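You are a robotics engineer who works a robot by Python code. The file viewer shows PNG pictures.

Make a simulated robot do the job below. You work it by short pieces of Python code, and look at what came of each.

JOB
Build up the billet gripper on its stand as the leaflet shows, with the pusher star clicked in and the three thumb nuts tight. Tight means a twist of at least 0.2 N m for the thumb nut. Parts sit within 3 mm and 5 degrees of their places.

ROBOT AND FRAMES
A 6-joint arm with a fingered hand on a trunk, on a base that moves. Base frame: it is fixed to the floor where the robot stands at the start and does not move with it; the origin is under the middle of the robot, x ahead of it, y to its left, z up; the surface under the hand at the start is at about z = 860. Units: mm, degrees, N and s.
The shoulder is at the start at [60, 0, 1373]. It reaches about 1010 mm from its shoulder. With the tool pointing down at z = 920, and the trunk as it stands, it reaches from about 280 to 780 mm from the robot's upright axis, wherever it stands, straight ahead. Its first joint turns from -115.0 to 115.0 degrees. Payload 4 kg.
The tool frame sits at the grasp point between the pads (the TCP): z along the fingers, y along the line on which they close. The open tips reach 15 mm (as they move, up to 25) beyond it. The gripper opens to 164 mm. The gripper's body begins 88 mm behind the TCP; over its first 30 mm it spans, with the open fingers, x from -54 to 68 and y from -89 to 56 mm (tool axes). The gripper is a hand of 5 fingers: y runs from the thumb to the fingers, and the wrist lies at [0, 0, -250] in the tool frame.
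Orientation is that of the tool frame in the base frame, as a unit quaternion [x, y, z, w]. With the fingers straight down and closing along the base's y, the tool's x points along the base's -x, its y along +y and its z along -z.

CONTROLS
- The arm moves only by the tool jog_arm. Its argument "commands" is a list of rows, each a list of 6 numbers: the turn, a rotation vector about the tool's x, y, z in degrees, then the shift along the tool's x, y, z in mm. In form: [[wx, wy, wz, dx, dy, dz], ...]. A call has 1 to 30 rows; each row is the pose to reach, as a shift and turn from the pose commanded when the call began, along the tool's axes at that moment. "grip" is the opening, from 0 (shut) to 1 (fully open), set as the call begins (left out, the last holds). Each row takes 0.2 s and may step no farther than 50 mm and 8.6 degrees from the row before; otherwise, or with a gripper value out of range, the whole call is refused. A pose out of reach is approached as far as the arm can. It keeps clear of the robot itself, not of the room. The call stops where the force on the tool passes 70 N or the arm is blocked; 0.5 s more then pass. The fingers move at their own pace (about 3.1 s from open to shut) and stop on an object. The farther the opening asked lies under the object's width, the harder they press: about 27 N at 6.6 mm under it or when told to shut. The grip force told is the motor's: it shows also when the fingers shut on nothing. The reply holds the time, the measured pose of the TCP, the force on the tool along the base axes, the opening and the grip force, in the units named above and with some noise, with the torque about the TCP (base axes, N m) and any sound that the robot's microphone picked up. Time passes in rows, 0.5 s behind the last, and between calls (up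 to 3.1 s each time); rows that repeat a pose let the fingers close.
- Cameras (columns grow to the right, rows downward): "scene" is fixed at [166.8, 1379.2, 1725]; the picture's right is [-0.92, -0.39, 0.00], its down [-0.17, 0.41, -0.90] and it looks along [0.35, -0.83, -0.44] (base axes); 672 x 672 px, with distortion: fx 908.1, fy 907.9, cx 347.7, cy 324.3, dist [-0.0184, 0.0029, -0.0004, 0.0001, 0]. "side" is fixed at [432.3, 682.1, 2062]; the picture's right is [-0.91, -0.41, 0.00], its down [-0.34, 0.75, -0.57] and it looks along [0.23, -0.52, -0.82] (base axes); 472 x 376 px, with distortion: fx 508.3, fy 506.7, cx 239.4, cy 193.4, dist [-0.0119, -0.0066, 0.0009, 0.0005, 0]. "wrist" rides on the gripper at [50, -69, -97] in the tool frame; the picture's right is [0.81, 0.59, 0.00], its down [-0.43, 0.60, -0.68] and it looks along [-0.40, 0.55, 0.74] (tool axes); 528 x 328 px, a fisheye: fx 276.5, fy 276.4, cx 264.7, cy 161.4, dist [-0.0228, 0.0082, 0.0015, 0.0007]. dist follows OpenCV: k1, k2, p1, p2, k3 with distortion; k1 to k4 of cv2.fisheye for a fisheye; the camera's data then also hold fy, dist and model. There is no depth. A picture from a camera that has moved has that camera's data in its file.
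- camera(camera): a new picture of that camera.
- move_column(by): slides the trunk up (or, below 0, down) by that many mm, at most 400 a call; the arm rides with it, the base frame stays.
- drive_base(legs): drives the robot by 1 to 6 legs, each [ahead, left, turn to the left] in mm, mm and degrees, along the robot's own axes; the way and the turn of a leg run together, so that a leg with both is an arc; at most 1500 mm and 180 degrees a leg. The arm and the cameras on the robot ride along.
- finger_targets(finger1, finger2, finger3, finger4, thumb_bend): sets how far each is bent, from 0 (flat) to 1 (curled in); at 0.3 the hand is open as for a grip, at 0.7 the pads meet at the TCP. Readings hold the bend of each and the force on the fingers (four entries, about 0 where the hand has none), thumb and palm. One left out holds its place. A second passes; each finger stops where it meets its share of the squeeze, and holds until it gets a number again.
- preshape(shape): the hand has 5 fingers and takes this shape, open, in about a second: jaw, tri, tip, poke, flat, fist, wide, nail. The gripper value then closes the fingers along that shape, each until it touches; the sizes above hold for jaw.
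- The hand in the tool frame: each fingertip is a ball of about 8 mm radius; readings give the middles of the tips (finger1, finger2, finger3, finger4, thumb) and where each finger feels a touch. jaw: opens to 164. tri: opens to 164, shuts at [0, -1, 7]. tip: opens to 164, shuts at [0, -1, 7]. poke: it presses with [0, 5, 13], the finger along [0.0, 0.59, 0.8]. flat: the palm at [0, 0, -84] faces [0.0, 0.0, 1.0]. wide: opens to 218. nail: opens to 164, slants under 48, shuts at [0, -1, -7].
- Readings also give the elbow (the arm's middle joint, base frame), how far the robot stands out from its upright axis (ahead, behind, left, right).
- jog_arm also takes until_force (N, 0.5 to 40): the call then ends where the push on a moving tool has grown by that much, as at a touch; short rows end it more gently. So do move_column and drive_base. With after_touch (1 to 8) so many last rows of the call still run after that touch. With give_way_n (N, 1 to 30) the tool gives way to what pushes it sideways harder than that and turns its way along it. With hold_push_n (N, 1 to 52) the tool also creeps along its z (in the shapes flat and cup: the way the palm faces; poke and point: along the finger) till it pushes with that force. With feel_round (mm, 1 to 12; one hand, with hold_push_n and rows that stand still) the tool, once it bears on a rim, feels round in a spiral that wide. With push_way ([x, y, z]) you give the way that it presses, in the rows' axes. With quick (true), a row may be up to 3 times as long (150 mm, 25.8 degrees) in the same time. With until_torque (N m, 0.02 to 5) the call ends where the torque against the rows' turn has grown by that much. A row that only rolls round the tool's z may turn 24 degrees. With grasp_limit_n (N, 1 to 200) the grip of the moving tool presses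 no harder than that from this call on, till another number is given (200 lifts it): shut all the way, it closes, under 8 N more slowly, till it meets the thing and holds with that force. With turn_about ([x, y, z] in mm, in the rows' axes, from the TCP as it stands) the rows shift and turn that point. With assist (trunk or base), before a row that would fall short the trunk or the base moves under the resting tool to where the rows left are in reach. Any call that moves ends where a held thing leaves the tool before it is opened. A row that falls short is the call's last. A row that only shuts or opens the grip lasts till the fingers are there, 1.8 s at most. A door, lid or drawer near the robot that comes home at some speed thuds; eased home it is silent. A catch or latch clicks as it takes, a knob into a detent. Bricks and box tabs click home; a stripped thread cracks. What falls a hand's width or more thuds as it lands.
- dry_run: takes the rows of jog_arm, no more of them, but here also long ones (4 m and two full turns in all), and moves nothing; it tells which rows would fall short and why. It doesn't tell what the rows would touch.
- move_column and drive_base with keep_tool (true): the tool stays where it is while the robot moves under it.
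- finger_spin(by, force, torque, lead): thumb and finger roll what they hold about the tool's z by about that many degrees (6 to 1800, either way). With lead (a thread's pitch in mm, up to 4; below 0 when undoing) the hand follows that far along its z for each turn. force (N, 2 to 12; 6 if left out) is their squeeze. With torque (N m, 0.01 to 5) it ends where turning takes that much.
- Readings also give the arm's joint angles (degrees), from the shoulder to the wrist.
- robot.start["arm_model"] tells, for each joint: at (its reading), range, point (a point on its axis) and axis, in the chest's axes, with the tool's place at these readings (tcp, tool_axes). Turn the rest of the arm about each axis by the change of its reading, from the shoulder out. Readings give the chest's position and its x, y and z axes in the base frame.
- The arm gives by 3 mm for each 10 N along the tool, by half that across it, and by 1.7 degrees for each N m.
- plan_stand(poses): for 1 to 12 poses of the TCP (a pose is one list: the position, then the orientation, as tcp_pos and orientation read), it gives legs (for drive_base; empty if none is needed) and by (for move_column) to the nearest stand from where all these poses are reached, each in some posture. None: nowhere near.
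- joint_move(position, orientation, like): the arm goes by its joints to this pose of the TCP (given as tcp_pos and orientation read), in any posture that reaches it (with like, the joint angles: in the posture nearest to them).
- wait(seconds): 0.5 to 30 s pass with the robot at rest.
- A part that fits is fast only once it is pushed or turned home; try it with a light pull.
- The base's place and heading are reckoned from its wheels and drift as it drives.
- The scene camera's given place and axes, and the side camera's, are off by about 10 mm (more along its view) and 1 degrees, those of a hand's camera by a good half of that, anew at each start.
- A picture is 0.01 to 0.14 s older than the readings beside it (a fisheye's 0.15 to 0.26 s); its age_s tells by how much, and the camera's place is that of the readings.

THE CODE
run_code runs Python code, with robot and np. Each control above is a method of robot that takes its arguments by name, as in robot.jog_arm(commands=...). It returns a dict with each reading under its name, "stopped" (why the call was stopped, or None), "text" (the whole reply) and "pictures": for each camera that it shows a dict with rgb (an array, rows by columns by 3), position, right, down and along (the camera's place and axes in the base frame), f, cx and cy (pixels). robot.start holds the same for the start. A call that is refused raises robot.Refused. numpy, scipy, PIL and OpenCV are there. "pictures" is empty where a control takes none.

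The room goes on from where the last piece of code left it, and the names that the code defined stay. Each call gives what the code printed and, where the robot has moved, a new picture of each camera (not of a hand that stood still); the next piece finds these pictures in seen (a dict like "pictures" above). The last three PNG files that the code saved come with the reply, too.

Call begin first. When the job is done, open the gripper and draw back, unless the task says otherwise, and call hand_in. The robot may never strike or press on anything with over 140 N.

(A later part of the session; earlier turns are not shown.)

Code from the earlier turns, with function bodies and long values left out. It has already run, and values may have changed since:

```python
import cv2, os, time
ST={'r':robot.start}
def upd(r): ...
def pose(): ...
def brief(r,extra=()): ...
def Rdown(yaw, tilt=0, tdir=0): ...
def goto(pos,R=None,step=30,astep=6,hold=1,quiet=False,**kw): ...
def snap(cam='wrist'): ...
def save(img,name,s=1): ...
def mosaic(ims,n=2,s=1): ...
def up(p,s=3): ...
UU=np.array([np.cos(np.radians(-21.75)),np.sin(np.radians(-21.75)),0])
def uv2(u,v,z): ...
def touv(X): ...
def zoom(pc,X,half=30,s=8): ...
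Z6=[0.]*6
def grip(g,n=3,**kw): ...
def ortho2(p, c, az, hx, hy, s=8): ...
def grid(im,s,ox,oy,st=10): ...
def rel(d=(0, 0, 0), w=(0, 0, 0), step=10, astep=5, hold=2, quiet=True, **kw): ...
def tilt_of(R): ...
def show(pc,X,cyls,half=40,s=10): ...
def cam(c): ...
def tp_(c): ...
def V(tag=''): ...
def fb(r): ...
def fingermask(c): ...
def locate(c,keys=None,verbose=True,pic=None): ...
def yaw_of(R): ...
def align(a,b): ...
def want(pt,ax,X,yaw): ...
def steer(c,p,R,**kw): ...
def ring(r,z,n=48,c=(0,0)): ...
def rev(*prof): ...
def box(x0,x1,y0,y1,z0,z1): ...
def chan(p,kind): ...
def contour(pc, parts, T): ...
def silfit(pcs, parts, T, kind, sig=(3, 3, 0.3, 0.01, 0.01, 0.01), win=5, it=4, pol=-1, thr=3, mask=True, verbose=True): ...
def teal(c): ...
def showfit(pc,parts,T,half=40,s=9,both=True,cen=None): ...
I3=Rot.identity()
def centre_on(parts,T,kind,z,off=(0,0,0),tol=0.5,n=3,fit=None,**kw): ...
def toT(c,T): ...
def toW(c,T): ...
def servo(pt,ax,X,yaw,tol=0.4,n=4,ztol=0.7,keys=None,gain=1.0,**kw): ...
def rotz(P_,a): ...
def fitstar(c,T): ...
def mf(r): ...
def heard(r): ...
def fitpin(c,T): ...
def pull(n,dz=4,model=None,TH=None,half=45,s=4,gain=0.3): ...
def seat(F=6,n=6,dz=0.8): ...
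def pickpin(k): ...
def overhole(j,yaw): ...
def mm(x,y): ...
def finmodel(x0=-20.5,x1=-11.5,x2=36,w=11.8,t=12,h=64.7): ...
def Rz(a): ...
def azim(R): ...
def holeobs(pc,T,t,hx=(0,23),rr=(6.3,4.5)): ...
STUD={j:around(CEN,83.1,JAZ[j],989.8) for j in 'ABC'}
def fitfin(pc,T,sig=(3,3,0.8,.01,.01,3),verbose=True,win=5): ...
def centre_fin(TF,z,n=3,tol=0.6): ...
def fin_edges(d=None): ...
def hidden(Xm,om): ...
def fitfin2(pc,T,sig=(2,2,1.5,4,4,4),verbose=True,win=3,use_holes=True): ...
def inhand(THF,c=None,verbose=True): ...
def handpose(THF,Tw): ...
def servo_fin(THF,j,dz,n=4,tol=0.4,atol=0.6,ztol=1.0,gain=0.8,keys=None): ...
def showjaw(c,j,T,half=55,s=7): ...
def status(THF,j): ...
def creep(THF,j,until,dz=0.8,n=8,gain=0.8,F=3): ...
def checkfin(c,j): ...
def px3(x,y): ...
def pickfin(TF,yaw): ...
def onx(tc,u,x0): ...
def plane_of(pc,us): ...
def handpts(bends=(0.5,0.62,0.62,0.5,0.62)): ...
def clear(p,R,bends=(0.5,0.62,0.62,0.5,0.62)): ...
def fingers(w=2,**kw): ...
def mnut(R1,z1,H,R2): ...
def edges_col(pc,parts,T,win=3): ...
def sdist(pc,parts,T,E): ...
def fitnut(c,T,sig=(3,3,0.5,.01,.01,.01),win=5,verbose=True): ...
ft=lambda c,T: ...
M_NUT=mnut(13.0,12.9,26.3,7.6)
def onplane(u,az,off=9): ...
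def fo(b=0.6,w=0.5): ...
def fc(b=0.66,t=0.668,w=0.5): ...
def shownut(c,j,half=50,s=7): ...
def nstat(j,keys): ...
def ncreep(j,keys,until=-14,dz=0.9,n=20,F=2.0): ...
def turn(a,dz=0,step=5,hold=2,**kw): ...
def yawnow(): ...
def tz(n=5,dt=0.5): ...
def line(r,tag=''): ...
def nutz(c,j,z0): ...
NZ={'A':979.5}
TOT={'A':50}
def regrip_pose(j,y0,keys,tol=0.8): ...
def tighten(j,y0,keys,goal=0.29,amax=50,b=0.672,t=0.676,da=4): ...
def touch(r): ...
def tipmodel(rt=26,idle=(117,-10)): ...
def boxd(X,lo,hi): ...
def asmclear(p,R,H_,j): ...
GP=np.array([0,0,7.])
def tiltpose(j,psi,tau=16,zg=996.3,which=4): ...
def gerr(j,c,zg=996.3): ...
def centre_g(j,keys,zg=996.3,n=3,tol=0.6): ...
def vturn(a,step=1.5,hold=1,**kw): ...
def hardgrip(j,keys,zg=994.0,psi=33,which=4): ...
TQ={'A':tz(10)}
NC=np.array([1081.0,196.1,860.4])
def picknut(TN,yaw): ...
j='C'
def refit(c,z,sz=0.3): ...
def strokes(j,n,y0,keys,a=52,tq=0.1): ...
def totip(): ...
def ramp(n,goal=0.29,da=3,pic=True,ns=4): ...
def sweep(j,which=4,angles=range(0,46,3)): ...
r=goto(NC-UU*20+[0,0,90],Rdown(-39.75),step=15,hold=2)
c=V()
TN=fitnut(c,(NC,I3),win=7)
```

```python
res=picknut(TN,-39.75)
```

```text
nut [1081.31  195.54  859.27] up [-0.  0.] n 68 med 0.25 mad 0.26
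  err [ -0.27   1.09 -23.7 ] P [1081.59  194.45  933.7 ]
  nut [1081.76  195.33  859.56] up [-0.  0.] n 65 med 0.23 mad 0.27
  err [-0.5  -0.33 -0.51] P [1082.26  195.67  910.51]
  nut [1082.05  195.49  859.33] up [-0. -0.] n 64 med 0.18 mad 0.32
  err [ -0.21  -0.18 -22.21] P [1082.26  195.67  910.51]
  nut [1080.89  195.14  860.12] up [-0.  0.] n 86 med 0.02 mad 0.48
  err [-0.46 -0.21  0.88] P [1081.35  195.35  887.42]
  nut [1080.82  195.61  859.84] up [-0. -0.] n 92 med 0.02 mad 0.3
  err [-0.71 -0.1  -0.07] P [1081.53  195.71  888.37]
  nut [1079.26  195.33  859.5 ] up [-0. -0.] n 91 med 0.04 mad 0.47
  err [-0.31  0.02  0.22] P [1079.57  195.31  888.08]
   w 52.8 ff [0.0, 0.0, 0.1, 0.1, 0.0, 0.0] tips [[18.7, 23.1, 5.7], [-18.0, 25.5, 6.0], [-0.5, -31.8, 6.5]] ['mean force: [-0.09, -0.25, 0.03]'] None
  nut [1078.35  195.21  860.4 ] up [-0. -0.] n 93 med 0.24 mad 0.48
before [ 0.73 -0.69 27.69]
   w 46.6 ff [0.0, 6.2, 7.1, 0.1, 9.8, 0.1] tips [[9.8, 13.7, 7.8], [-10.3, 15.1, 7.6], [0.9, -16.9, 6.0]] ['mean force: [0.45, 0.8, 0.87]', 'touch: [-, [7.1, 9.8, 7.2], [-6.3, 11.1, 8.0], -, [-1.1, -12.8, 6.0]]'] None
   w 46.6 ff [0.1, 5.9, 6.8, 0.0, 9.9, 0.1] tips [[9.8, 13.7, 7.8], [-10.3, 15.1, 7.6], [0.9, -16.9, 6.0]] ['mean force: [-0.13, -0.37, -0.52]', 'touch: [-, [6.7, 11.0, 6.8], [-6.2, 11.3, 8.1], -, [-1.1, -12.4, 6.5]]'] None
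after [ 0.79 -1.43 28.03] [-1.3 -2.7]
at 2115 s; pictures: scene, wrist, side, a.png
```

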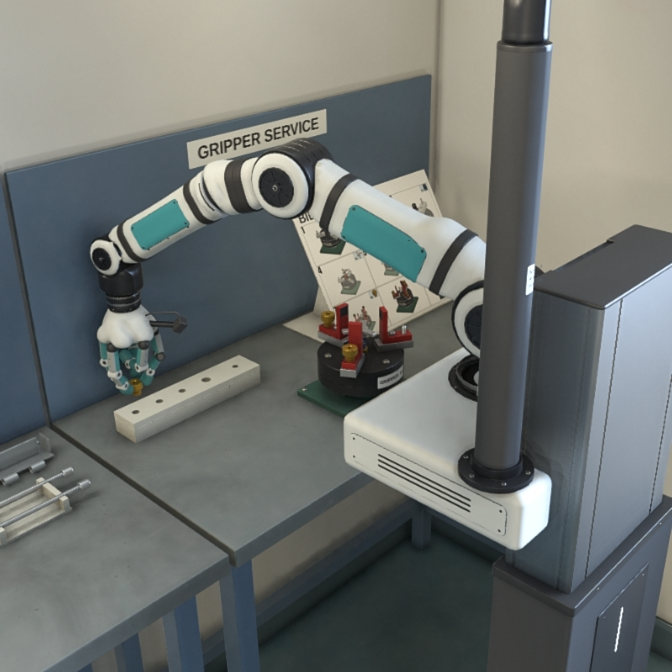

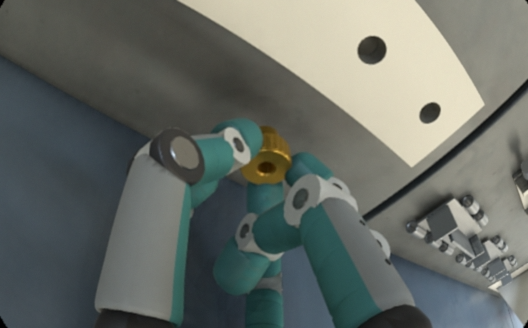

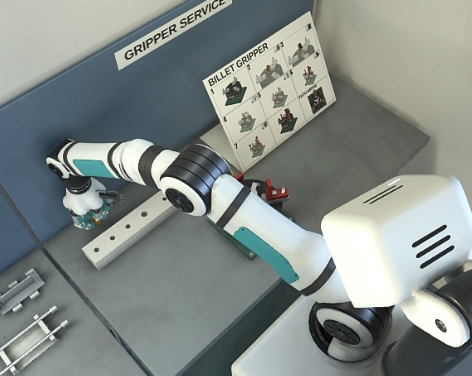

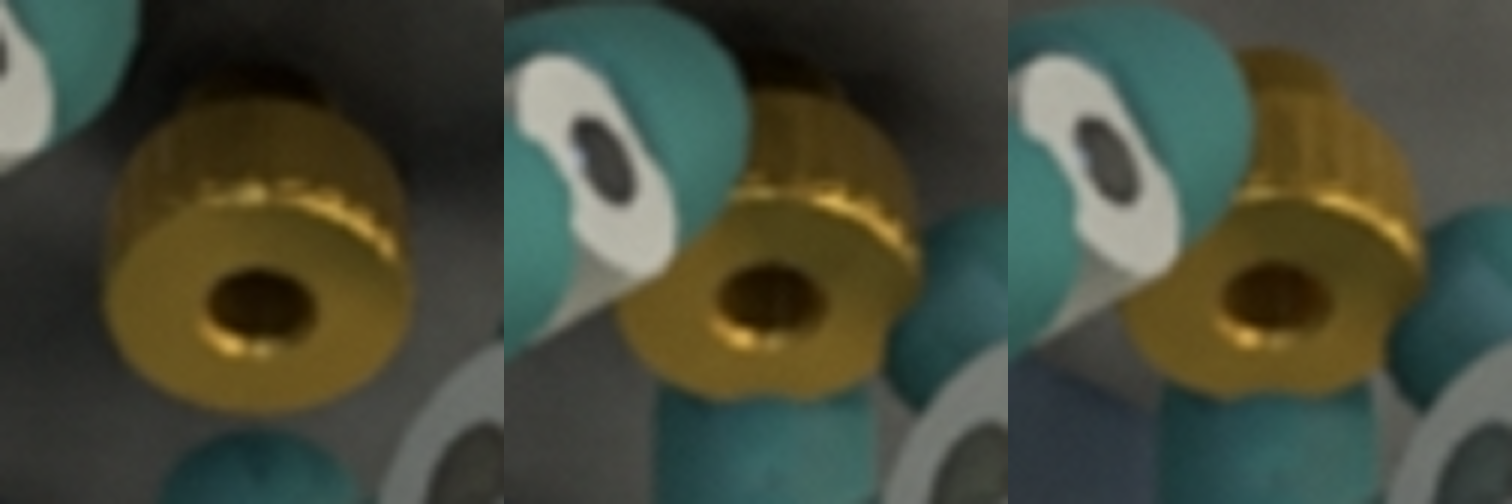

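```python
PN=np.array([0.65,-0.4,29.0]); AXN=np.array([0,-0.01,1.]); AXN/=np.linalg.norm(AXN)
j='B'; YC=-159.75
r=rel(-UU*8+[0,0,45],step=8,until_force=3)
r=goto(uv2(780,520,1085),Rdown(-39.75),step=20,quiet=True)
r=goto(uv2(700,330,1095),Rdown(YC+25),step=20,quiet=True); fb(r)
p,R=want(PN,AXN,STUD[j]+[0,0,70],YC+25)
r=goto(p,R,step=15)
p,R=want(PN,AXN,STUD[j]+[0,0,14],YC+25)
r=goto(p,R,step=6,hold=2,until_force=3); print(r['joint angles']); fb(r)
c=locate(V(),pic='l.png')
save(shownut(c,j),'a.png')
```

```text
w 46.4 ff [0.0, 5.8, 6.8, 0.0, 9.8, 0.0] tips [[11.5, 14.3, 7.8], [-10.3, 15.1, 7.6], [0.9, -16.9, 6.0]] ['touch: [-, [7.5, 9.9, 6.5], [-5.8, 11.5, 8.1], -, [-0.2, -12.3, 6.4]]'] None
t=2127.3 pos=[644.9, -39.8, 1087.9] q=[0.924, 0.383, 0.001, 0.004] F=[-0.1, -0.5, -1.4] T=[0.01, 0.0, 0.01] w=46.4 ff=11.2 stop=None touch: [-, [7.5, 10.8, 6.8], [-7.4, 10.6, 9.0], -, [-0.1, -11.0, 6.1]] | joints allow a turn about the tool's z of: [180.0, -160.0]
t=2130.1 pos=[647.2, -41.3, 1034.3] q=[0.922, 0.386, 0.003, 0.007] F=[1.0, -0.4, -0.1] T=[-0.02, 0.01, -0.02] w=46.4 ff=10.8 stop=None mean force: [0.01, -0.15, -0.96] | touch: [-, [7.1, 10.9, 6.6], [-6.2, 10.7, 7.6], -, [0.1, -10.6, 5.2]] | joints allow a turn about the tool's z of: [180.0, -160.0]
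[31.0, 9.1, 0.0, 126.5, 0.2, 43.6, -7.5]
   w 46.4 ff [0.1, 5.8, 6.8, 0.1, 9.7, 0.1] tips [[11.5, 14.3, 7.8], [-10.3, 15.1, 7.6], [0.9, -16.9, 6.0]] ['mean force: [0.01, -0.15, -0.96]', 'touch: [-, [7.1, 10.9, 6.6], [-6.2, 10.7, 7.6], -, [0.1, -10.6, 5.2]]'] None
loc ['SB', 'P2'] corr [-0.35  0.23 -0.4   0.05 -0.02 -0.06] res 0.08 P [ 645.93  -40.76 1033.73] tilt [0.56 0.65] yaw -134.59
at 2130 s; pictures: scene, wrist, side, l.png, a.png
```

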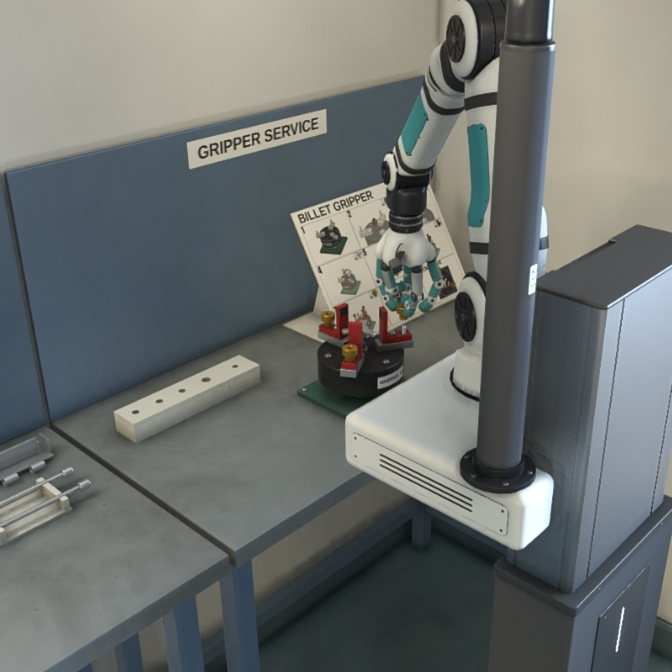

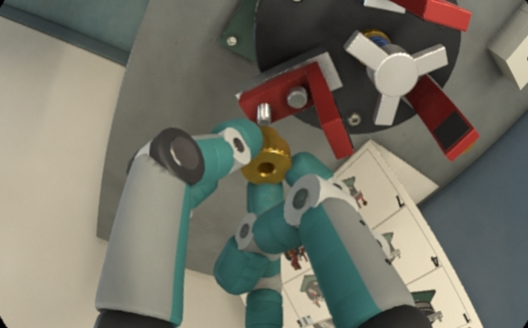

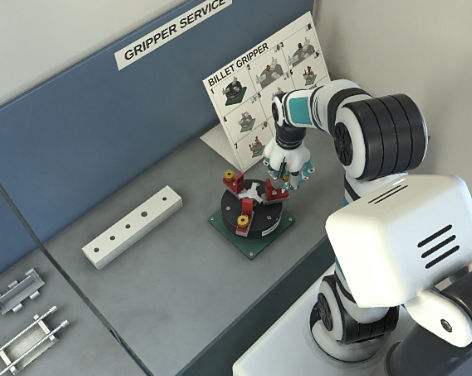

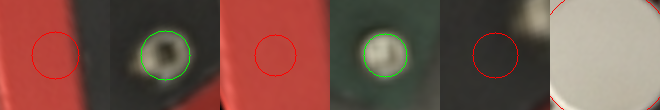

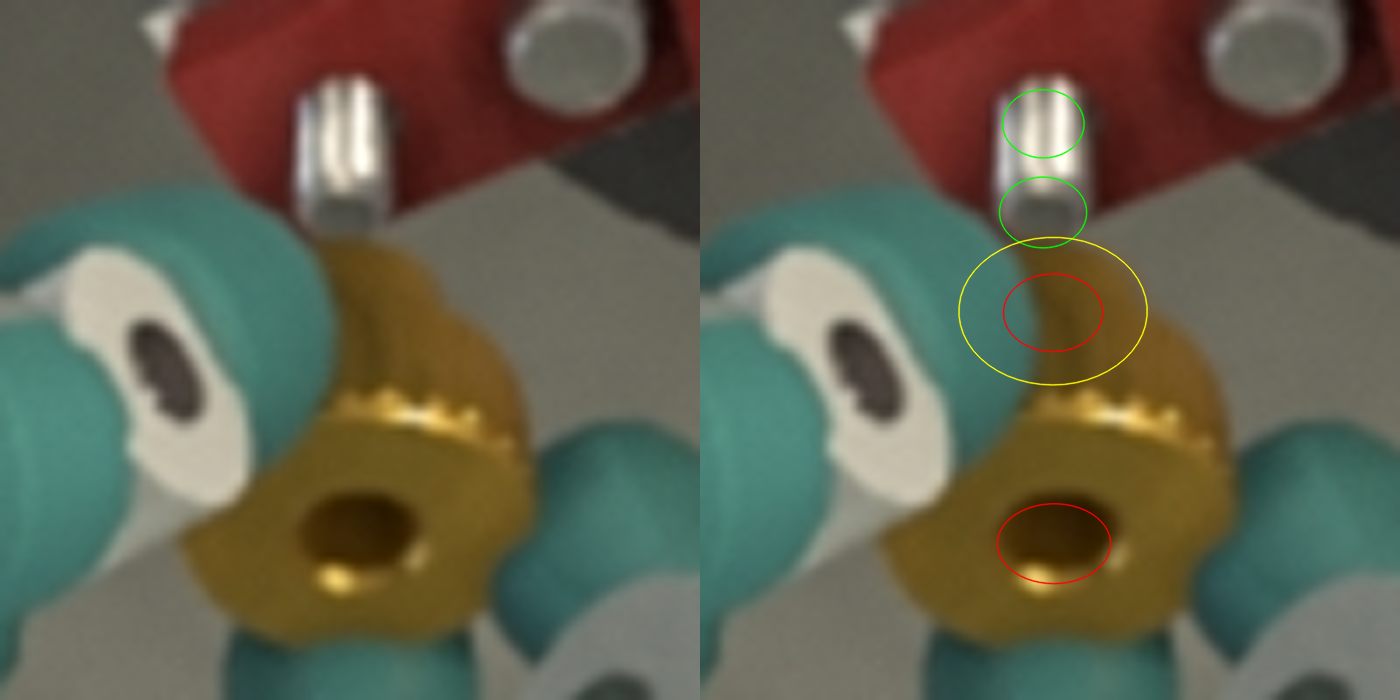

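```python
KEYS=['SB','P2']
c=servo(PN,AXN,STUD[j]+[0,0,6],YC+25,keys=KEYS)
c,e=ncreep(j,KEYS,until=-12,n=34)
save(shownut(c,j),'b.png')
if mf(ST['r'])[2]>1.5 and e[2]<-8:
    r=vturn(50,step=4,hold=2,until_torque=0.12); line(r); print(tz(4))
    NZ[j]=979.3; TOT[j]=50
    r=fo(0.605,0.5); fb(r)
    r=goto(np.r_[STUD[j][:2],1007.8],Rdown(YC+26),astep=6,hold=2,until_force=3)
    c=locate(V(),keys=KEYS); T=nutz(c,j,NZ[j]); print(T[0])
    save(showfit(c,M_NUT,T,42,8),'a.png')
```

```text
tip err [0.67 1.1  8.79] rot [ 0.16  0.24 -0.17]
  tip err [-0.27 -0.7   0.26] rot [ 0.17  0.21 -0.19]
  tip err [ 0.47 -0.32 -0.69] rot [ 0.16  0.18 -0.14]
  tip err [ 0.07 -0.04  0.75] rot [ 0.08  0.26 -0.17]
  tip err [0.07 0.04 0.74] rot [ 0.09  0.24 -0.19]
  nut-stud [0.06 0.08 6.81] F [-0.1   0.1  -0.73] T [0.03, -0.01, 0.05] ff [5.9, 6.7, 9.7] []
  nut-stud [-0.16 -0.34  5.05] F [ 0.05 -0.23 -1.06] T [0.01, 0.03, 0.02] ff [5.9, 6.8, 9.7] []
  nut-stud [-0.9   0.13  4.44] F [ 0.16  0.03 -0.65] T [0.02, -0.01, 0.01] ff [5.9, 6.8, 9.6] []
  nut-stud [ 0.17 -0.13  3.35] F [ 0.28  0.22 -0.53] T [0.01, -0.01, -0.03] ff [5.9, 6.8, 9.7] []
  nut-stud [-0.32  0.43  2.71] F [-0.32  0.08 -0.75] T [-0.01, 0.01, 0.03] ff [6.0, 6.8, 9.8] []
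  nut-stud [0.53 0.19 1.72] F [ 0.31 -0.21 -0.41] T [-0.01, -0.02, 0.01] ff [5.9, 6.8, 9.8] []
  nut-stud [0.04 0.81 1.18] F [ 0.48 -0.06 -0.85] T [0.0, -0.01, 0.01] ff [5.8, 6.8, 9.7] []
  nut-stud [-0.12  0.07  1.12] F [-0.04  0.   -0.55] T [-0.02, 0.01, 0.0] ff [5.9, 6.8, 9.7] []
  nut-stud [ 0.79 -0.39 -0.02] F [ 0.4  -0.34 -0.75] T [0.02, -0.02, -0.01] ff [5.9, 6.8, 9.7] []
  nut-stud [-0.32  0.24  0.03] F [-0.18 -0.33 -0.77] T [0.04, 0.01, 0.02] ff [5.9, 6.9, 9.7] []
  nut-stud [-0.32 -0.38 -0.86] F [-0.05  0.44 -1.06] T [0.0, -0.03, 0.01] ff [6.0, 6.9, 9.7] []
  nut-stud [-0.61 -0.4  -1.54] F [0.51 0.16 0.05] T [-0.02, 0.0, 0.0] ff [6.2, 6.9, 9.5] []
  nut-stud [ 0.45 -0.52 -2.57] F [ 0.27 -0.4  -0.36] T [-0.02, -0.02, 0.0] ff [5.9, 6.8, 9.8] []
  nut-stud [ 0.77  0.7  -3.56] F [-0.27 -0.07 -0.72] T [0.02, -0.01, 0.0] ff [5.9, 6.8, 9.6] []
  nut-stud [-0.12 -0.37 -4.87] F [ 0.36 -0.53 -0.86] T [0.0, -0.01, -0.01] ff [6.0, 6.8, 9.8] []
  nut-stud [ 0.06 -0.62 -5.22] F [ 0.4   0.36 -0.35] T [0.03, -0.02, 0.0] ff [6.1, 6.6, 9.8] []
  nut-stud [-0.31 -0.29 -6.91] F [ 0.43  0.63 -0.31] T [-0.02, -0.01, 0.0] ff [6.1, 6.8, 9.6] []
  nut-stud [-0.24 -0.04 -7.51] F [ 1.42 -0.71 -0.68] T [-0.01, -0.06, -0.03] ff [6.3, 7.0, 9.0] []
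  nut-stud [ 0.22  0.43 -8.5 ] F [ 0.71 -1.13 -0.38] T [-0.04, -0.01, 0.01] ff [6.1, 7.2, 9.0] []
  nut-stud [-0.07  0.12 -9.62] F [-0.17  0.95  0.01] T [0.0, -0.04, 0.0] ff [5.9, 6.6, 10.1] []
  nut-stud [ 0.03 -0.11 -9.82] F [-0.09  1.65  1.22] T [-0.05, -0.03, 0.02] ff [6.0, 6.4, 10.2] []
t=2150.5 pos=[646.9, -41.6, 1010.5] q=[0.922, 0.387, 0.003, 0.008] F=[0.9, 1.2, 0.6] T=[-0.03, -0.01, 0.01] w=46.6 ff=11.3 stop=stopped in row 2: the force on the tool changed by as much as was asked; the commanded pose now lies on the row's line, as far along as the tool got touch: [-, [6.9, 10.4, 7.5], [-6.2, 10.9, 8.3], -, [0.0, -11.7, 6.3]] | joints allow a turn about the tool's z of: [180.0, -160.0] | stopped in row 2: the force on the tool changed by as much as was asked; the commanded pose now lies on the row's line, as far along as the tool got
  nut-stud [ 0.01 -0.14 -9.75] F [0.9 1.2 0.6] T [-0.03, -0.01, 0.01] ff [6.2, 6.4, 10.3] []
  nut-stud [ 0.02 -0.16 -9.84] F [0.42 1.85 1.33] T [0.01, -0.01, -0.01] ff [6.3, 6.4, 10.4] []
t=2152.2 pos=[647.0, -41.6, 1010.5] q=[0.922, 0.387, 0.003, 0.008] F=[-0.1, 2.8, 1.1] T=[-0.03, -0.03, -0.05] w=46.6 ff=11.6 stop=stopped in row 2: the force on the tool changed by as much as was asked; the commanded pose now lies on the row's line, as far along as the tool got touch: [-, [6.5, 10.5, 6.8], [-5.5, 11.2, 8.1], -, [-0.3, -12.5, 5.8]] | joints allow a turn about the tool's z of: [180.0, -160.0] | stopped in row 2: the force on the tool changed by as much as was asked; the commanded pose now lies on the row's line, as far along as the tool got
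  nut-stud [ 0.06 -0.06 -9.71] F [-0.1  2.8  1.1] T [-0.03, -0.03, -0.05] ff [5.9, 6.4, 10.2] []
  nut-stud [-0.   -0.04 -9.68] F [0.13 1.55 1.69] T [-0.01, -0.05, -0.02] ff [6.2, 6.3, 10.4] []
t=2153.9 pos=[647.0, -41.7, 1010.4] q=[0.922, 0.387, 0.003, 0.008] F=[0.7, 1.4, 1.3] T=[0.0, -0.08, -0.02] w=46.6 ff=11.5 stop=stopped in row 2: the force on the tool changed by as much as was asked; the commanded pose now lies on the row's line, as far along as the tool got touch: [-, [6.9, 10.0, 7.0], [-5.7, 10.1, 7.8], -, [-0.5, -11.6, 6.3]] | joints allow a turn about the tool's z of: [180.0, -160.0] | stopped in row 2: the force on the tool changed by as much as was asked; the commanded pose now lies on the row's line, as far along as the tool got
  nut-stud [ 0.01 -0.13 -9.75] F [0.7 1.4 1.3] T [0.0, -0.08, -0.02] ff [6.2, 6.4, 10.4] []
t=2154.9 pos=[647.0, -41.7, 1010.4] q=[0.922, 0.387, 0.003, 0.008] F=[0.3, 1.7, 0.5] T=[-0.04, -0.02, 0.0] w=46.6 ff=11.6 stop=stopped in row 2: the force on the tool changed by as much as was asked; the commanded pose now lies on the row's line, as far along as the tool got touch: [-, [7.7, 9.5, 6.9], [-6.4, 9.9, 7.9], -, [0.1, -11.4, 6.4]] | joints allow a turn about the tool's z of: [180.0, -160.0] | stopped in row 2: the force on the tool changed by as much as was asked; the commanded pose now lies on the row's line, as far along as the tool got
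  nut-stud [ 0.04 -0.25 -9.85] F [0.3 1.7 0.5] T [-0.04, -0.02, 0.0] ff [6.1, 6.6, 10.4] []
  nut-stud [-0.15  0.03 -9.69] F [ 0.94 -0.01  0.89] T [-0.01, -0.04, 0.0] ff [6.4, 7.2, 9.6] []
t=2156.6 pos=[646.9, -41.6, 1010.4] q=[0.922, 0.387, 0.003, 0.008] F=[0.7, 0.9, 0.9] T=[-0.03, -0.03, 0.0] w=46.7 ff=11.3 stop=stopped in row 2: the force on the tool changed by as much as was asked; the commanded pose now lies on the row's line, as far along as the tool got touch: [-, [7.0, 10.0, 7.6], [-5.1, 10.0, 8.4], -, [0.1, -12.3, 6.2]] | joints allow a turn about the tool's z of: [180.0, -160.0] | stopped in row 2: the force on the tool changed by as much as was asked; the commanded pose now lies on the row's line, as far along as the tool got
  nut-stud [-0.01 -0.14 -9.8 ] F [0.7 0.9 0.9] T [-0.03, -0.03, 0.0] ff [6.2, 6.5, 10.0] []
t=2157.6 pos=[647.0, -41.6, 1010.4] q=[0.922, 0.387, 0.003, 0.008] F=[-0.2, 1.5, 0.9] T=[-0.04, 0.02, 0.0] w=46.4 ff=11.1 stop=stopped in row 2: the force on the tool changed by as much as was asked; the commanded pose now lies on the row's line, as far along as the tool got touch: [-, [7.2, 10.6, 7.9], [-6.1, 9.5, 8.7], -, [-0.2, -12.2, 5.2]] | joints allow a turn about the tool's z of: [180.0, -160.0] | stopped in row 2: the force on the tool changed by as much as was asked; the commanded pose now lies on the row's line, as far along as the tool got
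  nut-stud [ 0.06 -0.17 -9.88] F [-0.2  1.5  0.9] T [-0.04, 0.02, 0.0] ff [6.0, 6.6, 10.2] []
t=2158.7 pos=[646.9, -41.6, 1010.4] q=[0.922, 0.387, 0.003, 0.008] F=[-0.2, 2.0, 0.2] T=[-0.03, -0.03, -0.02] w=46.2 ff=11.5 stop=stopped in row 3: the force on the tool changed by as much as was asked; the commanded pose now lies on the row's line, as far along as the tool got mean force: [0.68, -0.39, 2.64] | touch: [-, [6.9, 10.0, 7.2], [-6.1, 10.4, 8.0], -, [-0.5, -12.1, 6.2]] | joints allow a turn about the tool's z of: [180.0, -160.0] | stopped in row 3: the force on the tool changed by as much as was asked; the commanded pose now lies on the row's line, as far along as the tool got
  nut-stud [ 0.06 -0.12 -9.72] F [ 0.68 -0.39  2.64] T [-0.03, -0.03, -0.02] ff [6.1, 6.6, 10.2] []
 yaw -184.5 z 1010.4 F [-0.15  1.04 -1.18] Tz 0.03 ff [0.0, 5.6, 6.2, 0.0, 9.6] [] 
0.007
   w 51.7 ff [0.0, 0.1, 0.0, 0.1, 0.0, 0.0] tips [[17.2, 22.9, 5.9], [-17.1, 23.6, 5.8], [0.0, -28.0, 5.3]] ['mean force: [0.32, -0.13, -0.09]'] None
t=2167.6 pos=[645.2, -43.0, 1006.6] q=[0.92, 0.392, 0.0, -0.001] F=[0.4, 0.2, -0.4] T=[-0.04, -0.04, -0.06] w=51.7 ff=0.0 stop=None mean force: [-0.35, 0.57, -0.42] | joints allow a turn about the tool's z of: [180.0, -160.0]
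loc ['SB', 'P2'] corr [-0.28  0.23 -0.05 -0.    0.03  0.02] res 0.04 P [ 644.16  -42.27 1006.8 ] tilt [-0.14 -0.11] yaw -133.78
[646.16 -41.94 978.6 ]
at 2168 s; pictures: scene, wrist, side, b.png, a.png
```

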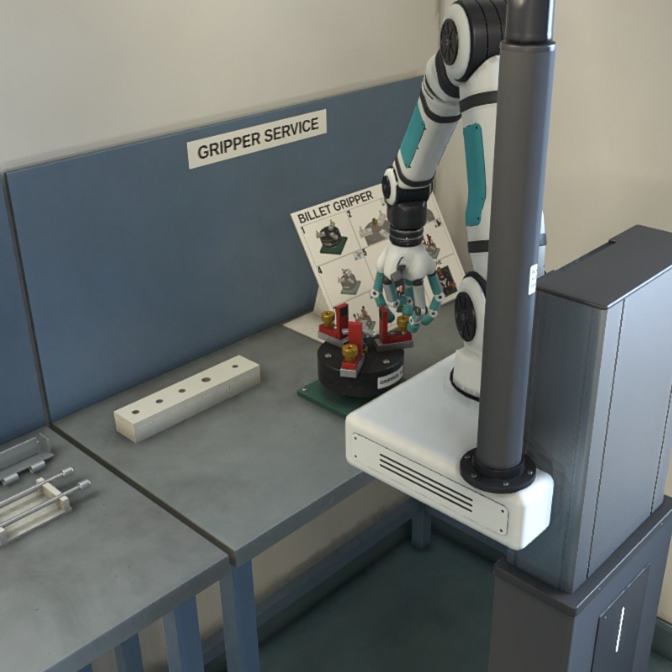

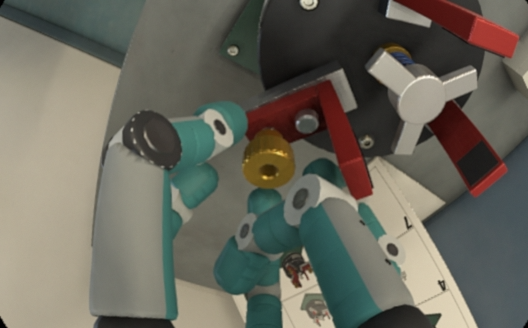

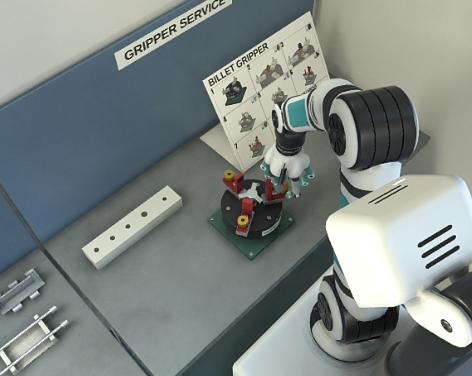

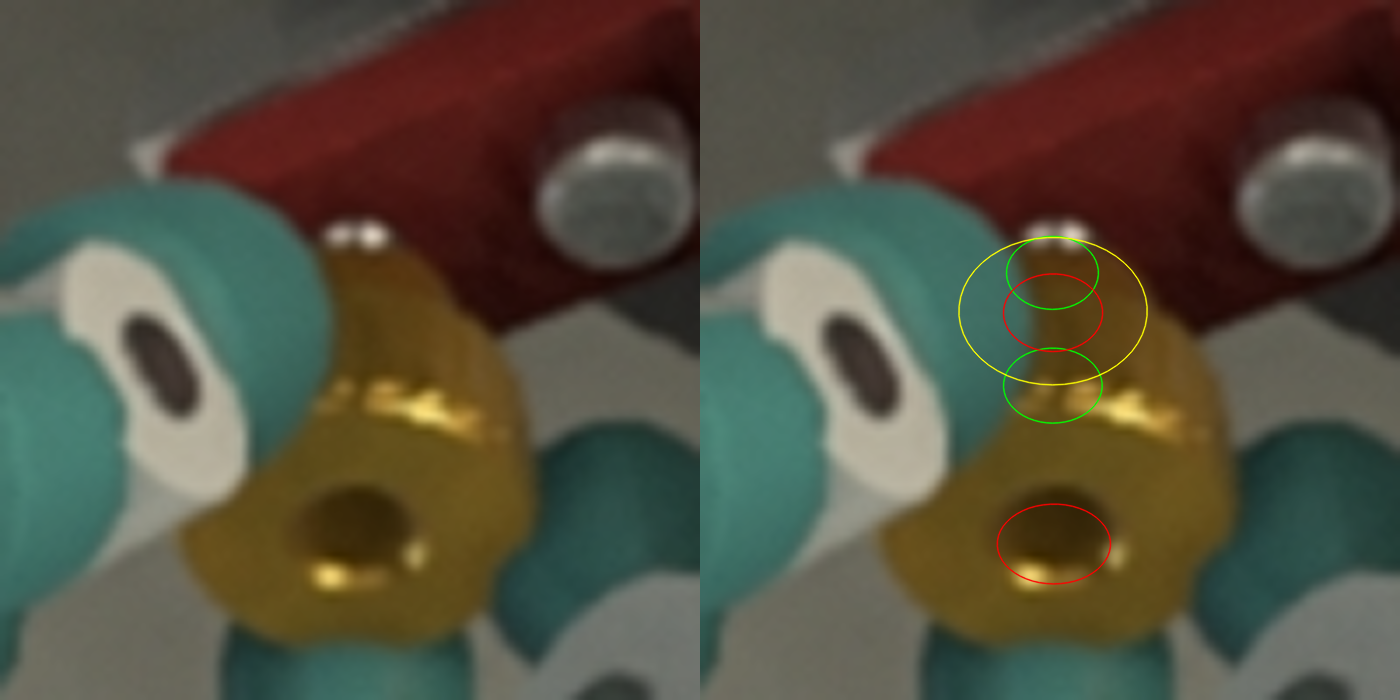

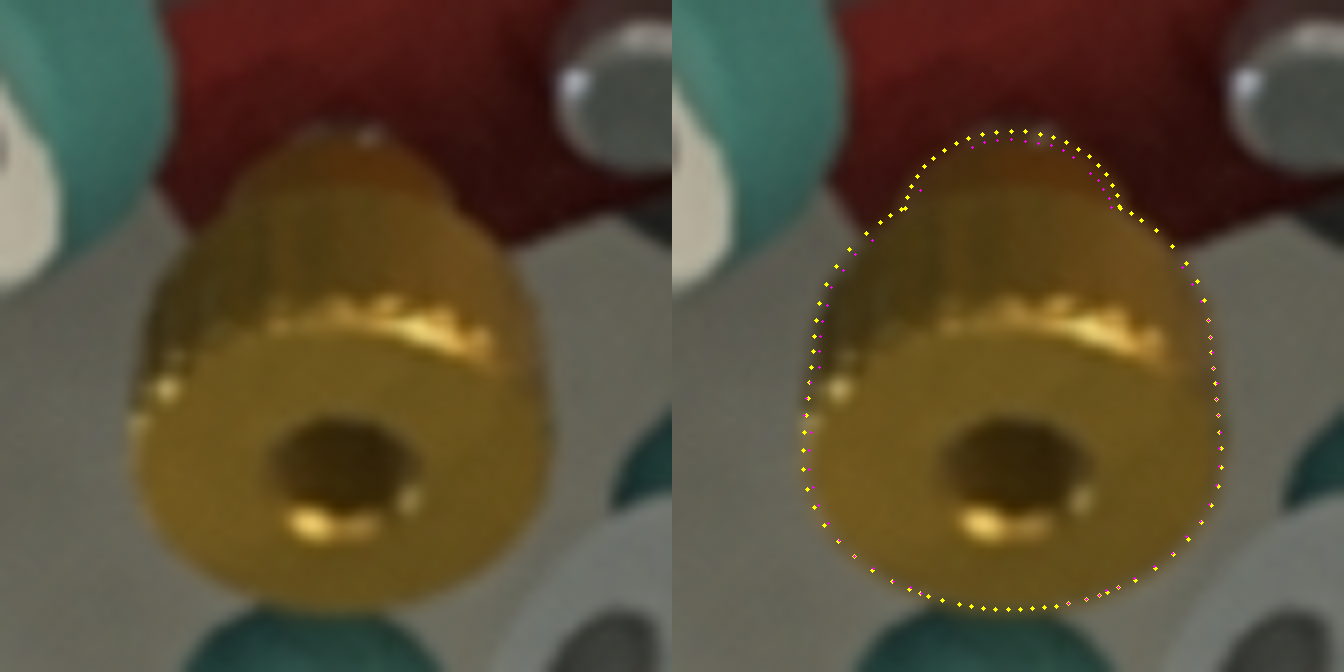

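```python
c,T=strokes(j,18,YC+26,KEYS)
s=snap('scene'); im,off=zoom(s,STUD[j]+[0,0,10],40,10); save(im,'b.png')
```

```text
102 nutz 978.39 e [-0.1 -0.6  1. ] yaw -185.6 z 1006.9 F [-1.19 -2.11  0.09] Tz 0.04 ff [0.0, 5.9, 7.1, 0.0, 6.9] [] 
154 nutz 978.39 e [ 0.3  0.3 -0.2] yaw -186.0 z 1007.3 F [ 2.55 -1.24  0.11] Tz 0.03 ff [0.0, 5.8, 5.9, 0.0, 6.1] [] 
no landmarks
206 nutz 978.14 e [0.2 0.1 0.2] yaw -185.7 z 1006.0 F [-0.94 -1.84  0.03] Tz 0.03 ff [0.0, 6.7, 7.3, 0.1, 8.0] [] 
258 nutz 978.12 e [0.8 0.2 0. ] yaw -185.7 z 1007.1 F [ 1.04 -0.2   1.39] Tz -0.01 ff [0.1, 2.4, 2.2, 0.1, 2.9] [] 
310 nutz 977.91 e [0.2 0.2 0.2] yaw -185.7 z 1006.3 F [ 2.2  -1.28  0.2 ] Tz -0.03 ff [0.1, 5.2, 4.7, 0.0, 5.8] [] 
362 nutz 977.55 e [-0.2  0.5  0.4] yaw -186.1 z 1005.4 F [-2.35  0.08 -0.06] Tz 0.03 ff [0.0, 6.9, 8.6, 0.1, 11.4] [] 
414 nutz 977.52 e [ 0.3  0.3 -0.1] yaw -185.6 z 1006.1 F [ 1.12 -1.39  1.63] Tz 0.0 ff [0.0, 7.7, 8.8, 0.0, 11.8] [] 
466 nutz 977.72 e [-0.1 -0.   0.6] yaw -185.7 z 1004.8 F [ 0.17 -1.44  0.29] Tz 0.0 ff [0.0, 6.3, 8.7, 0.1, 10.4] [] 
518 nutz 977.56 e [0.6 0.6 0.8] yaw -185.7 z 1004.5 F [ 2.14 -1.88  1.83] Tz 0.04 ff [0.0, 7.8, 7.5, 0.1, 11.0] [] 
570 nutz 977.03 e [-0.1 -0.2  0.2] yaw -185.7 z 1004.6 F [ 1.11 -0.99  0.38] Tz 0.0 ff [0.0, 8.6, 8.0, 0.0, 12.7] [] 
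622 nutz 975.70 e [-0.7 -0.6 -0.8] yaw -185.6 z 1004.5 F [-1.35  0.03  0.18] Tz 0.01 ff [0.1, 6.3, 7.9, 0.0, 9.5] [] 
674 nutz 976.79 e [-0.2 -0.2 -0.3] yaw -186.1 z 1004.7 F [3.46 1.09 0.78] Tz 0.01 ff [0.0, 5.7, 4.8, 0.0, 8.1] [] 
726 nutz 976.33 e [-0.5 -0.4 -1. ] yaw -185.7 z 1003.8 F [0.22 1.42 0.5 ] Tz -0.03 ff [0.2, 3.0, 4.0, 0.1, 6.0] [] 
no landmarks
778 nutz 976.13 e [-0.5 -0.1  0.6] yaw -185.8 z 1004.5 F [ 0.79 -0.62  0.08] Tz -0.03 ff [0.0, 1.8, 3.1, 0.0, 1.9] [] 
831 nutz 976.35 e [ 0.4  0.4 -0.2] yaw -186.0 z 1003.9 F [ 1.65 -1.16 -0.16] Tz 0.01 ff [0.1, 7.4, 5.9, 0.0, 8.2] [] 
882 nutz 976.08 e [-0.5  0.1 -0.5] yaw -185.6 z 1006.4 F [ 0.39 -2.06 -0.63] Tz -0.03 ff [0.1, 2.9, 3.9, 0.0, 2.5] [] 
935 nutz 976.22 e [ 0.  -0.3  0.1] yaw -186.1 z 1003.2 F [ 2.16 -0.45  1.53] Tz -0.01 ff [0.1, 2.6, 3.0, 0.1, 3.1] [] 
987 nutz 976.01 e [-0.8 -0.2  0.1] yaw -186.0 z 1004.9 F [-1.06 -2.51  1.21] Tz 0.04 ff [0.1, 5.1, 7.6, 0.1, 6.8] []
at 2307 s; pictures: scene, wrist, side, b.png
```

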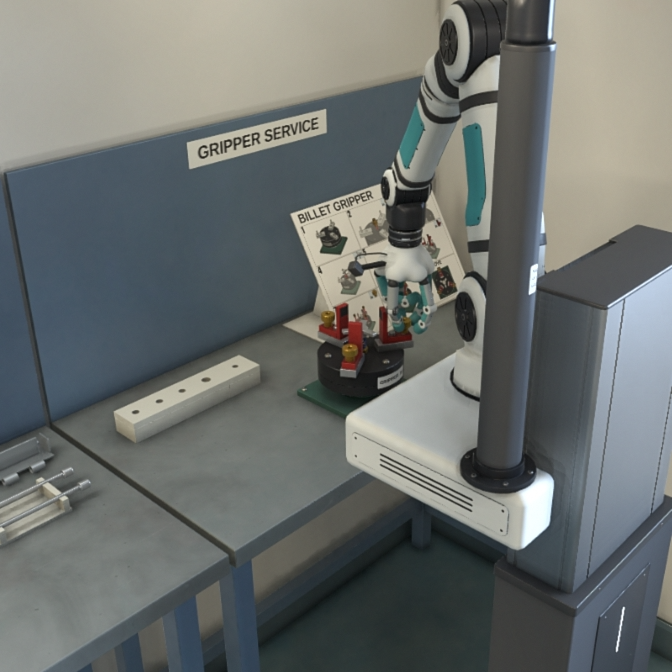

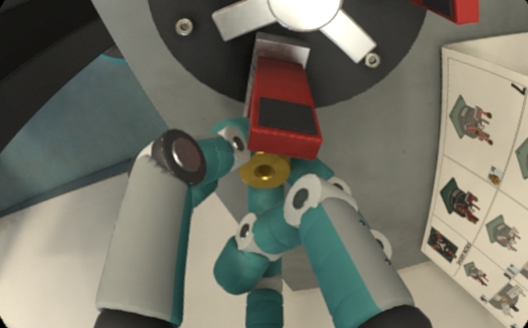

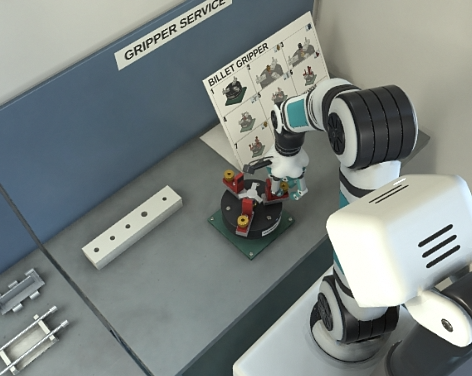

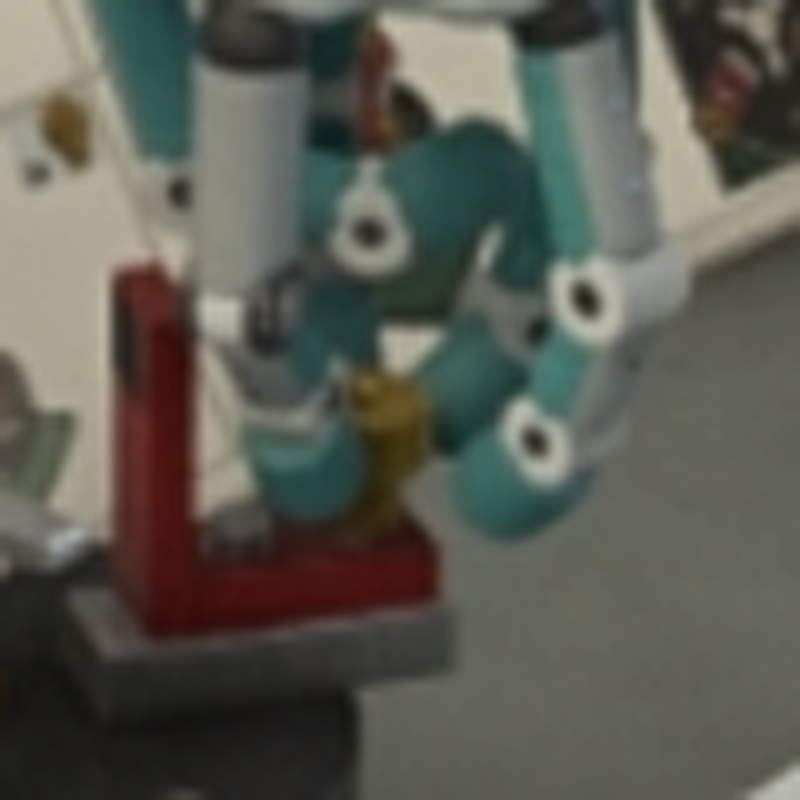

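```python
c,T=strokes(j,17,YC+26,KEYS)
save(showfit(c,M_NUT,T,42,8),'a.png')
```

```text
no landmarks
1039 nutz 975.77 e [-0.6  0.6  0.4] yaw -185.7 z 1003.9 F [-0.7  -2.   -0.12] Tz 0.03 ff [0.0, 4.7, 6.7, 0.1, 6.5] [] 
1091 nutz 975.53 e [1.5 0.5 0.5] yaw -185.8 z 1002.7 F [ 1.18 -1.09 -0.16] Tz 0.03 ff [0.0, 5.8, 5.4, 0.0, 6.8] [] 
1143 nutz 975.62 e [ 0.1  0.6 -0.2] yaw -185.8 z 1003.1 F [ 1.06 -0.44  0.11] Tz 0.01 ff [0.0, 5.4, 5.6, 0.0, 8.2] [] 
1195 nutz 975.35 e [-0.1  0.9  0.6] yaw -185.8 z 1002.4 F [-0.76 -0.05 -0.08] Tz 0.01 ff [0.0, 6.2, 5.4, 0.0, 9.4] [] 
1247 nutz 975.14 e [0.4 0.7 0.3] yaw -185.7 z 1003.0 F [ 0.38 -1.23  1.28] Tz -0.03 ff [0.1, 4.1, 2.8, 0.0, 3.8] [] 
1299 nutz 974.79 e [0.2 0.1 0.3] yaw -185.7 z 1001.5 F [-1.54 -1.67  2.22] Tz -0.02 ff [0.1, 7.1, 6.7, 0.1, 8.5] [] 
1352 nutz 974.72 e [-0.2 -0.4  0.3] yaw -186.2 z 1003.5 F [ 0.23 -0.03  0.45] Tz -0.02 ff [0.0, 1.8, 3.0, 0.0, 3.1] [] 
1404 nutz 974.50 e [ 0.2 -0.   0.6] yaw -185.8 z 1001.2 F [-1.87 -1.89 -0.32] Tz 0.01 ff [0.1, 6.3, 7.7, 0.0, 8.2] [] 
1456 nutz 974.53 e [ 0.4 -0.4  0.2] yaw -185.7 z 1003.8 F [ 1.76 -1.31  0.1 ] Tz -0.01 ff [0.0, 1.3, 2.3, 0.0, 1.8] [] 
1508 nutz 974.33 e [-0.8 -0.5  0.2] yaw -186.1 z 1003.8 F [-1.16 -0.25 -0.62] Tz 0.02 ff [0.1, 5.3, 5.7, 0.0, 6.8] [] 
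1560 nutz 974.09 e [-0.5 -0.4 -0.3] yaw -185.7 z 1002.9 F [ 0.59 -1.8   0.67] Tz -0.01 ff [0.1, 2.4, 4.9, 0.0, 3.0] [] 
1612 nutz 973.75 e [-0.9 -0.2  0.1] yaw -185.6 z 1002.0 F [-0.52 -0.55  0.41] Tz 0.06 ff [0.0, 4.2, 3.3, 0.1, 5.5] [] 
1664 nutz 974.34 e [-0.8  0.   0.2] yaw -185.4 z 1002.7 F [ 1.6 -2.3  0.3] Tz 0.09 ff [0.0, 5.3, 7.7, 0.0, 8.4] [] stopped in row 12: the torque grew by the amount asked; the commanded pose is now the measured one
Tz mean 0.114
at 2405 s; pictures: scene, wrist, side, a.png
```

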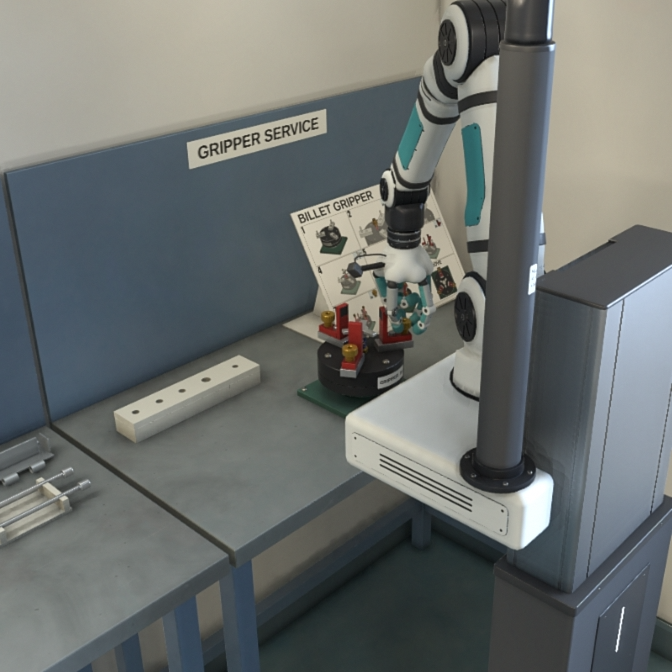

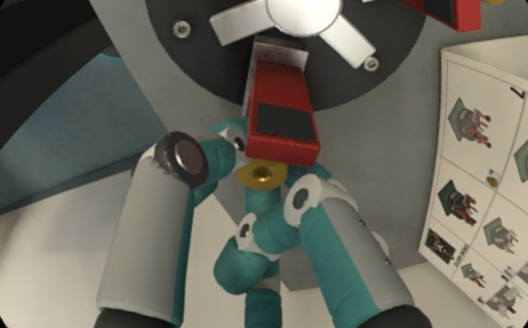

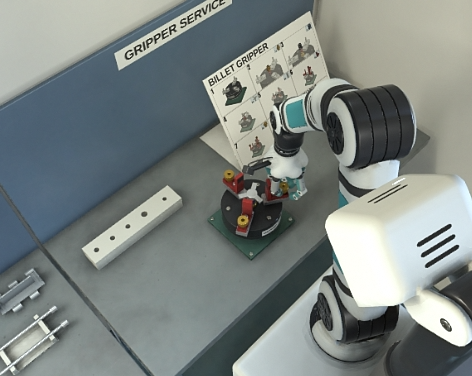

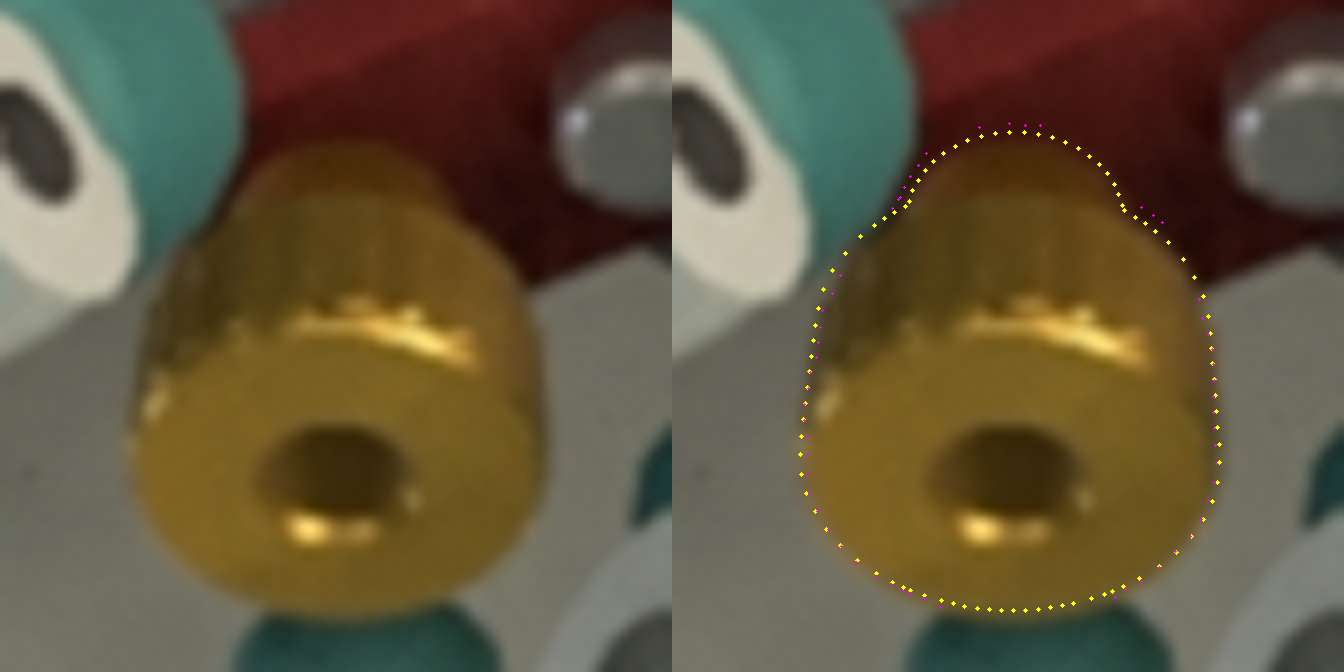

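```python
r=fo(0.6,0.5); r=turn(yawnow()-YC,step=8)
r=rel([0,0,90],step=10,until_force=4); brief(r)
r=totip()
p,R=tiltpose(j,12,zg=995.3,which=1)
print(asmclear(p,R,tipmodel(),j),asmclear(p,R,tipmodel(20,(104,1)),j), touv(p+R.apply(r['fingertips'])).round())
r=goto(p+[0,0,70],R,astep=4); r=goto(p+[0,0,25],R,step=6,hold=2,until_force=3); print(r['joint angles'])
KEYS=['SB','SC','P2']
c=locate(V(),pic='l.png')
c=centre_g(j,KEYS,995.3+18,n=1)
save(up(c,2),'a.png')
```

```text
t=2411.5 pos=[647.5, -40.1, 1093.4] q=[0.984, 0.179, 0.0, -0.003] F=[0.3, 0.4, 0.3] T=[-0.03, -0.04, -0.01] w=52.1 ff=0.1 stop=None mean force: [0.28, -0.18, -0.32] | joints allow a turn about the tool's z of: [150.0, -190.0]
[[111.1, -35.9, -9.3], [15.8, 20.5, 5.7], [-15.3, 21.4, 7.4], [-113.0, -37.3, -11.5], [-0.4, -25.3, 7.1]]
{'upA': (np.float64(42.3), -18), 'nutA': np.float64(79.3), 'upB': (np.float64(16.0), 54), 'upC': (np.float64(7.2), -18), 'nutC': np.float64(45.0), 'star': np.float64(26.9)} {'upA': (np.float64(40.2), -18), 'nutA': np.float64(75.7), 'upB': (np.float64(17.0), 54), 'upC': (np.float64(3.8), -18), 'nutC': np.float64(42.1), 'star': np.float64(22.7)} [[ 649.  303. 1043.]
 [ 641.  201.  999.]
 [ 624.  177.  989.]
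 [ 518.  130.  987.]
 [ 594.  215.  997.]]
t=2422.3 pos=[645.7, -44.5, 1072.7] q=[0.952, 0.274, 0.117, -0.075] F=[0.2, -0.3, 1.1] T=[0.01, 0.03, 0.0] w=36.1 ff=0.0 stop=None joints allow a turn about the tool's z of: [180.0, -150.0]
t=2424.8 pos=[642.9, -40.7, 1025.1] q=[0.952, 0.272, 0.116, -0.08] F=[-0.2, 0.0, 0.2] T=[-0.02, -0.02, 0.01] w=36.1 ff=0.0 stop=None mean force: [0.28, -0.08, -0.09] | joints allow a turn about the tool's z of: [190.0, -150.0]
[40.3, 14.2, 0.0, 122.9, 19.6, 50.7, -16.7]
loc ['SB', 'SC', 'P2', 'STAR'] corr [-0.72 -0.77  1.3   0.06 -0.11  0.06] res 0.56 P [ 642.76  -41.42 1025.61] tilt [-12.37  10.26] yaw -147.35
  g err [ 1.57 -1.71 -4.46]
  g err [-0.33  1.01 -1.3 ]
at 2426 s; pictures: scene, wrist, side, l.png, a.png
```

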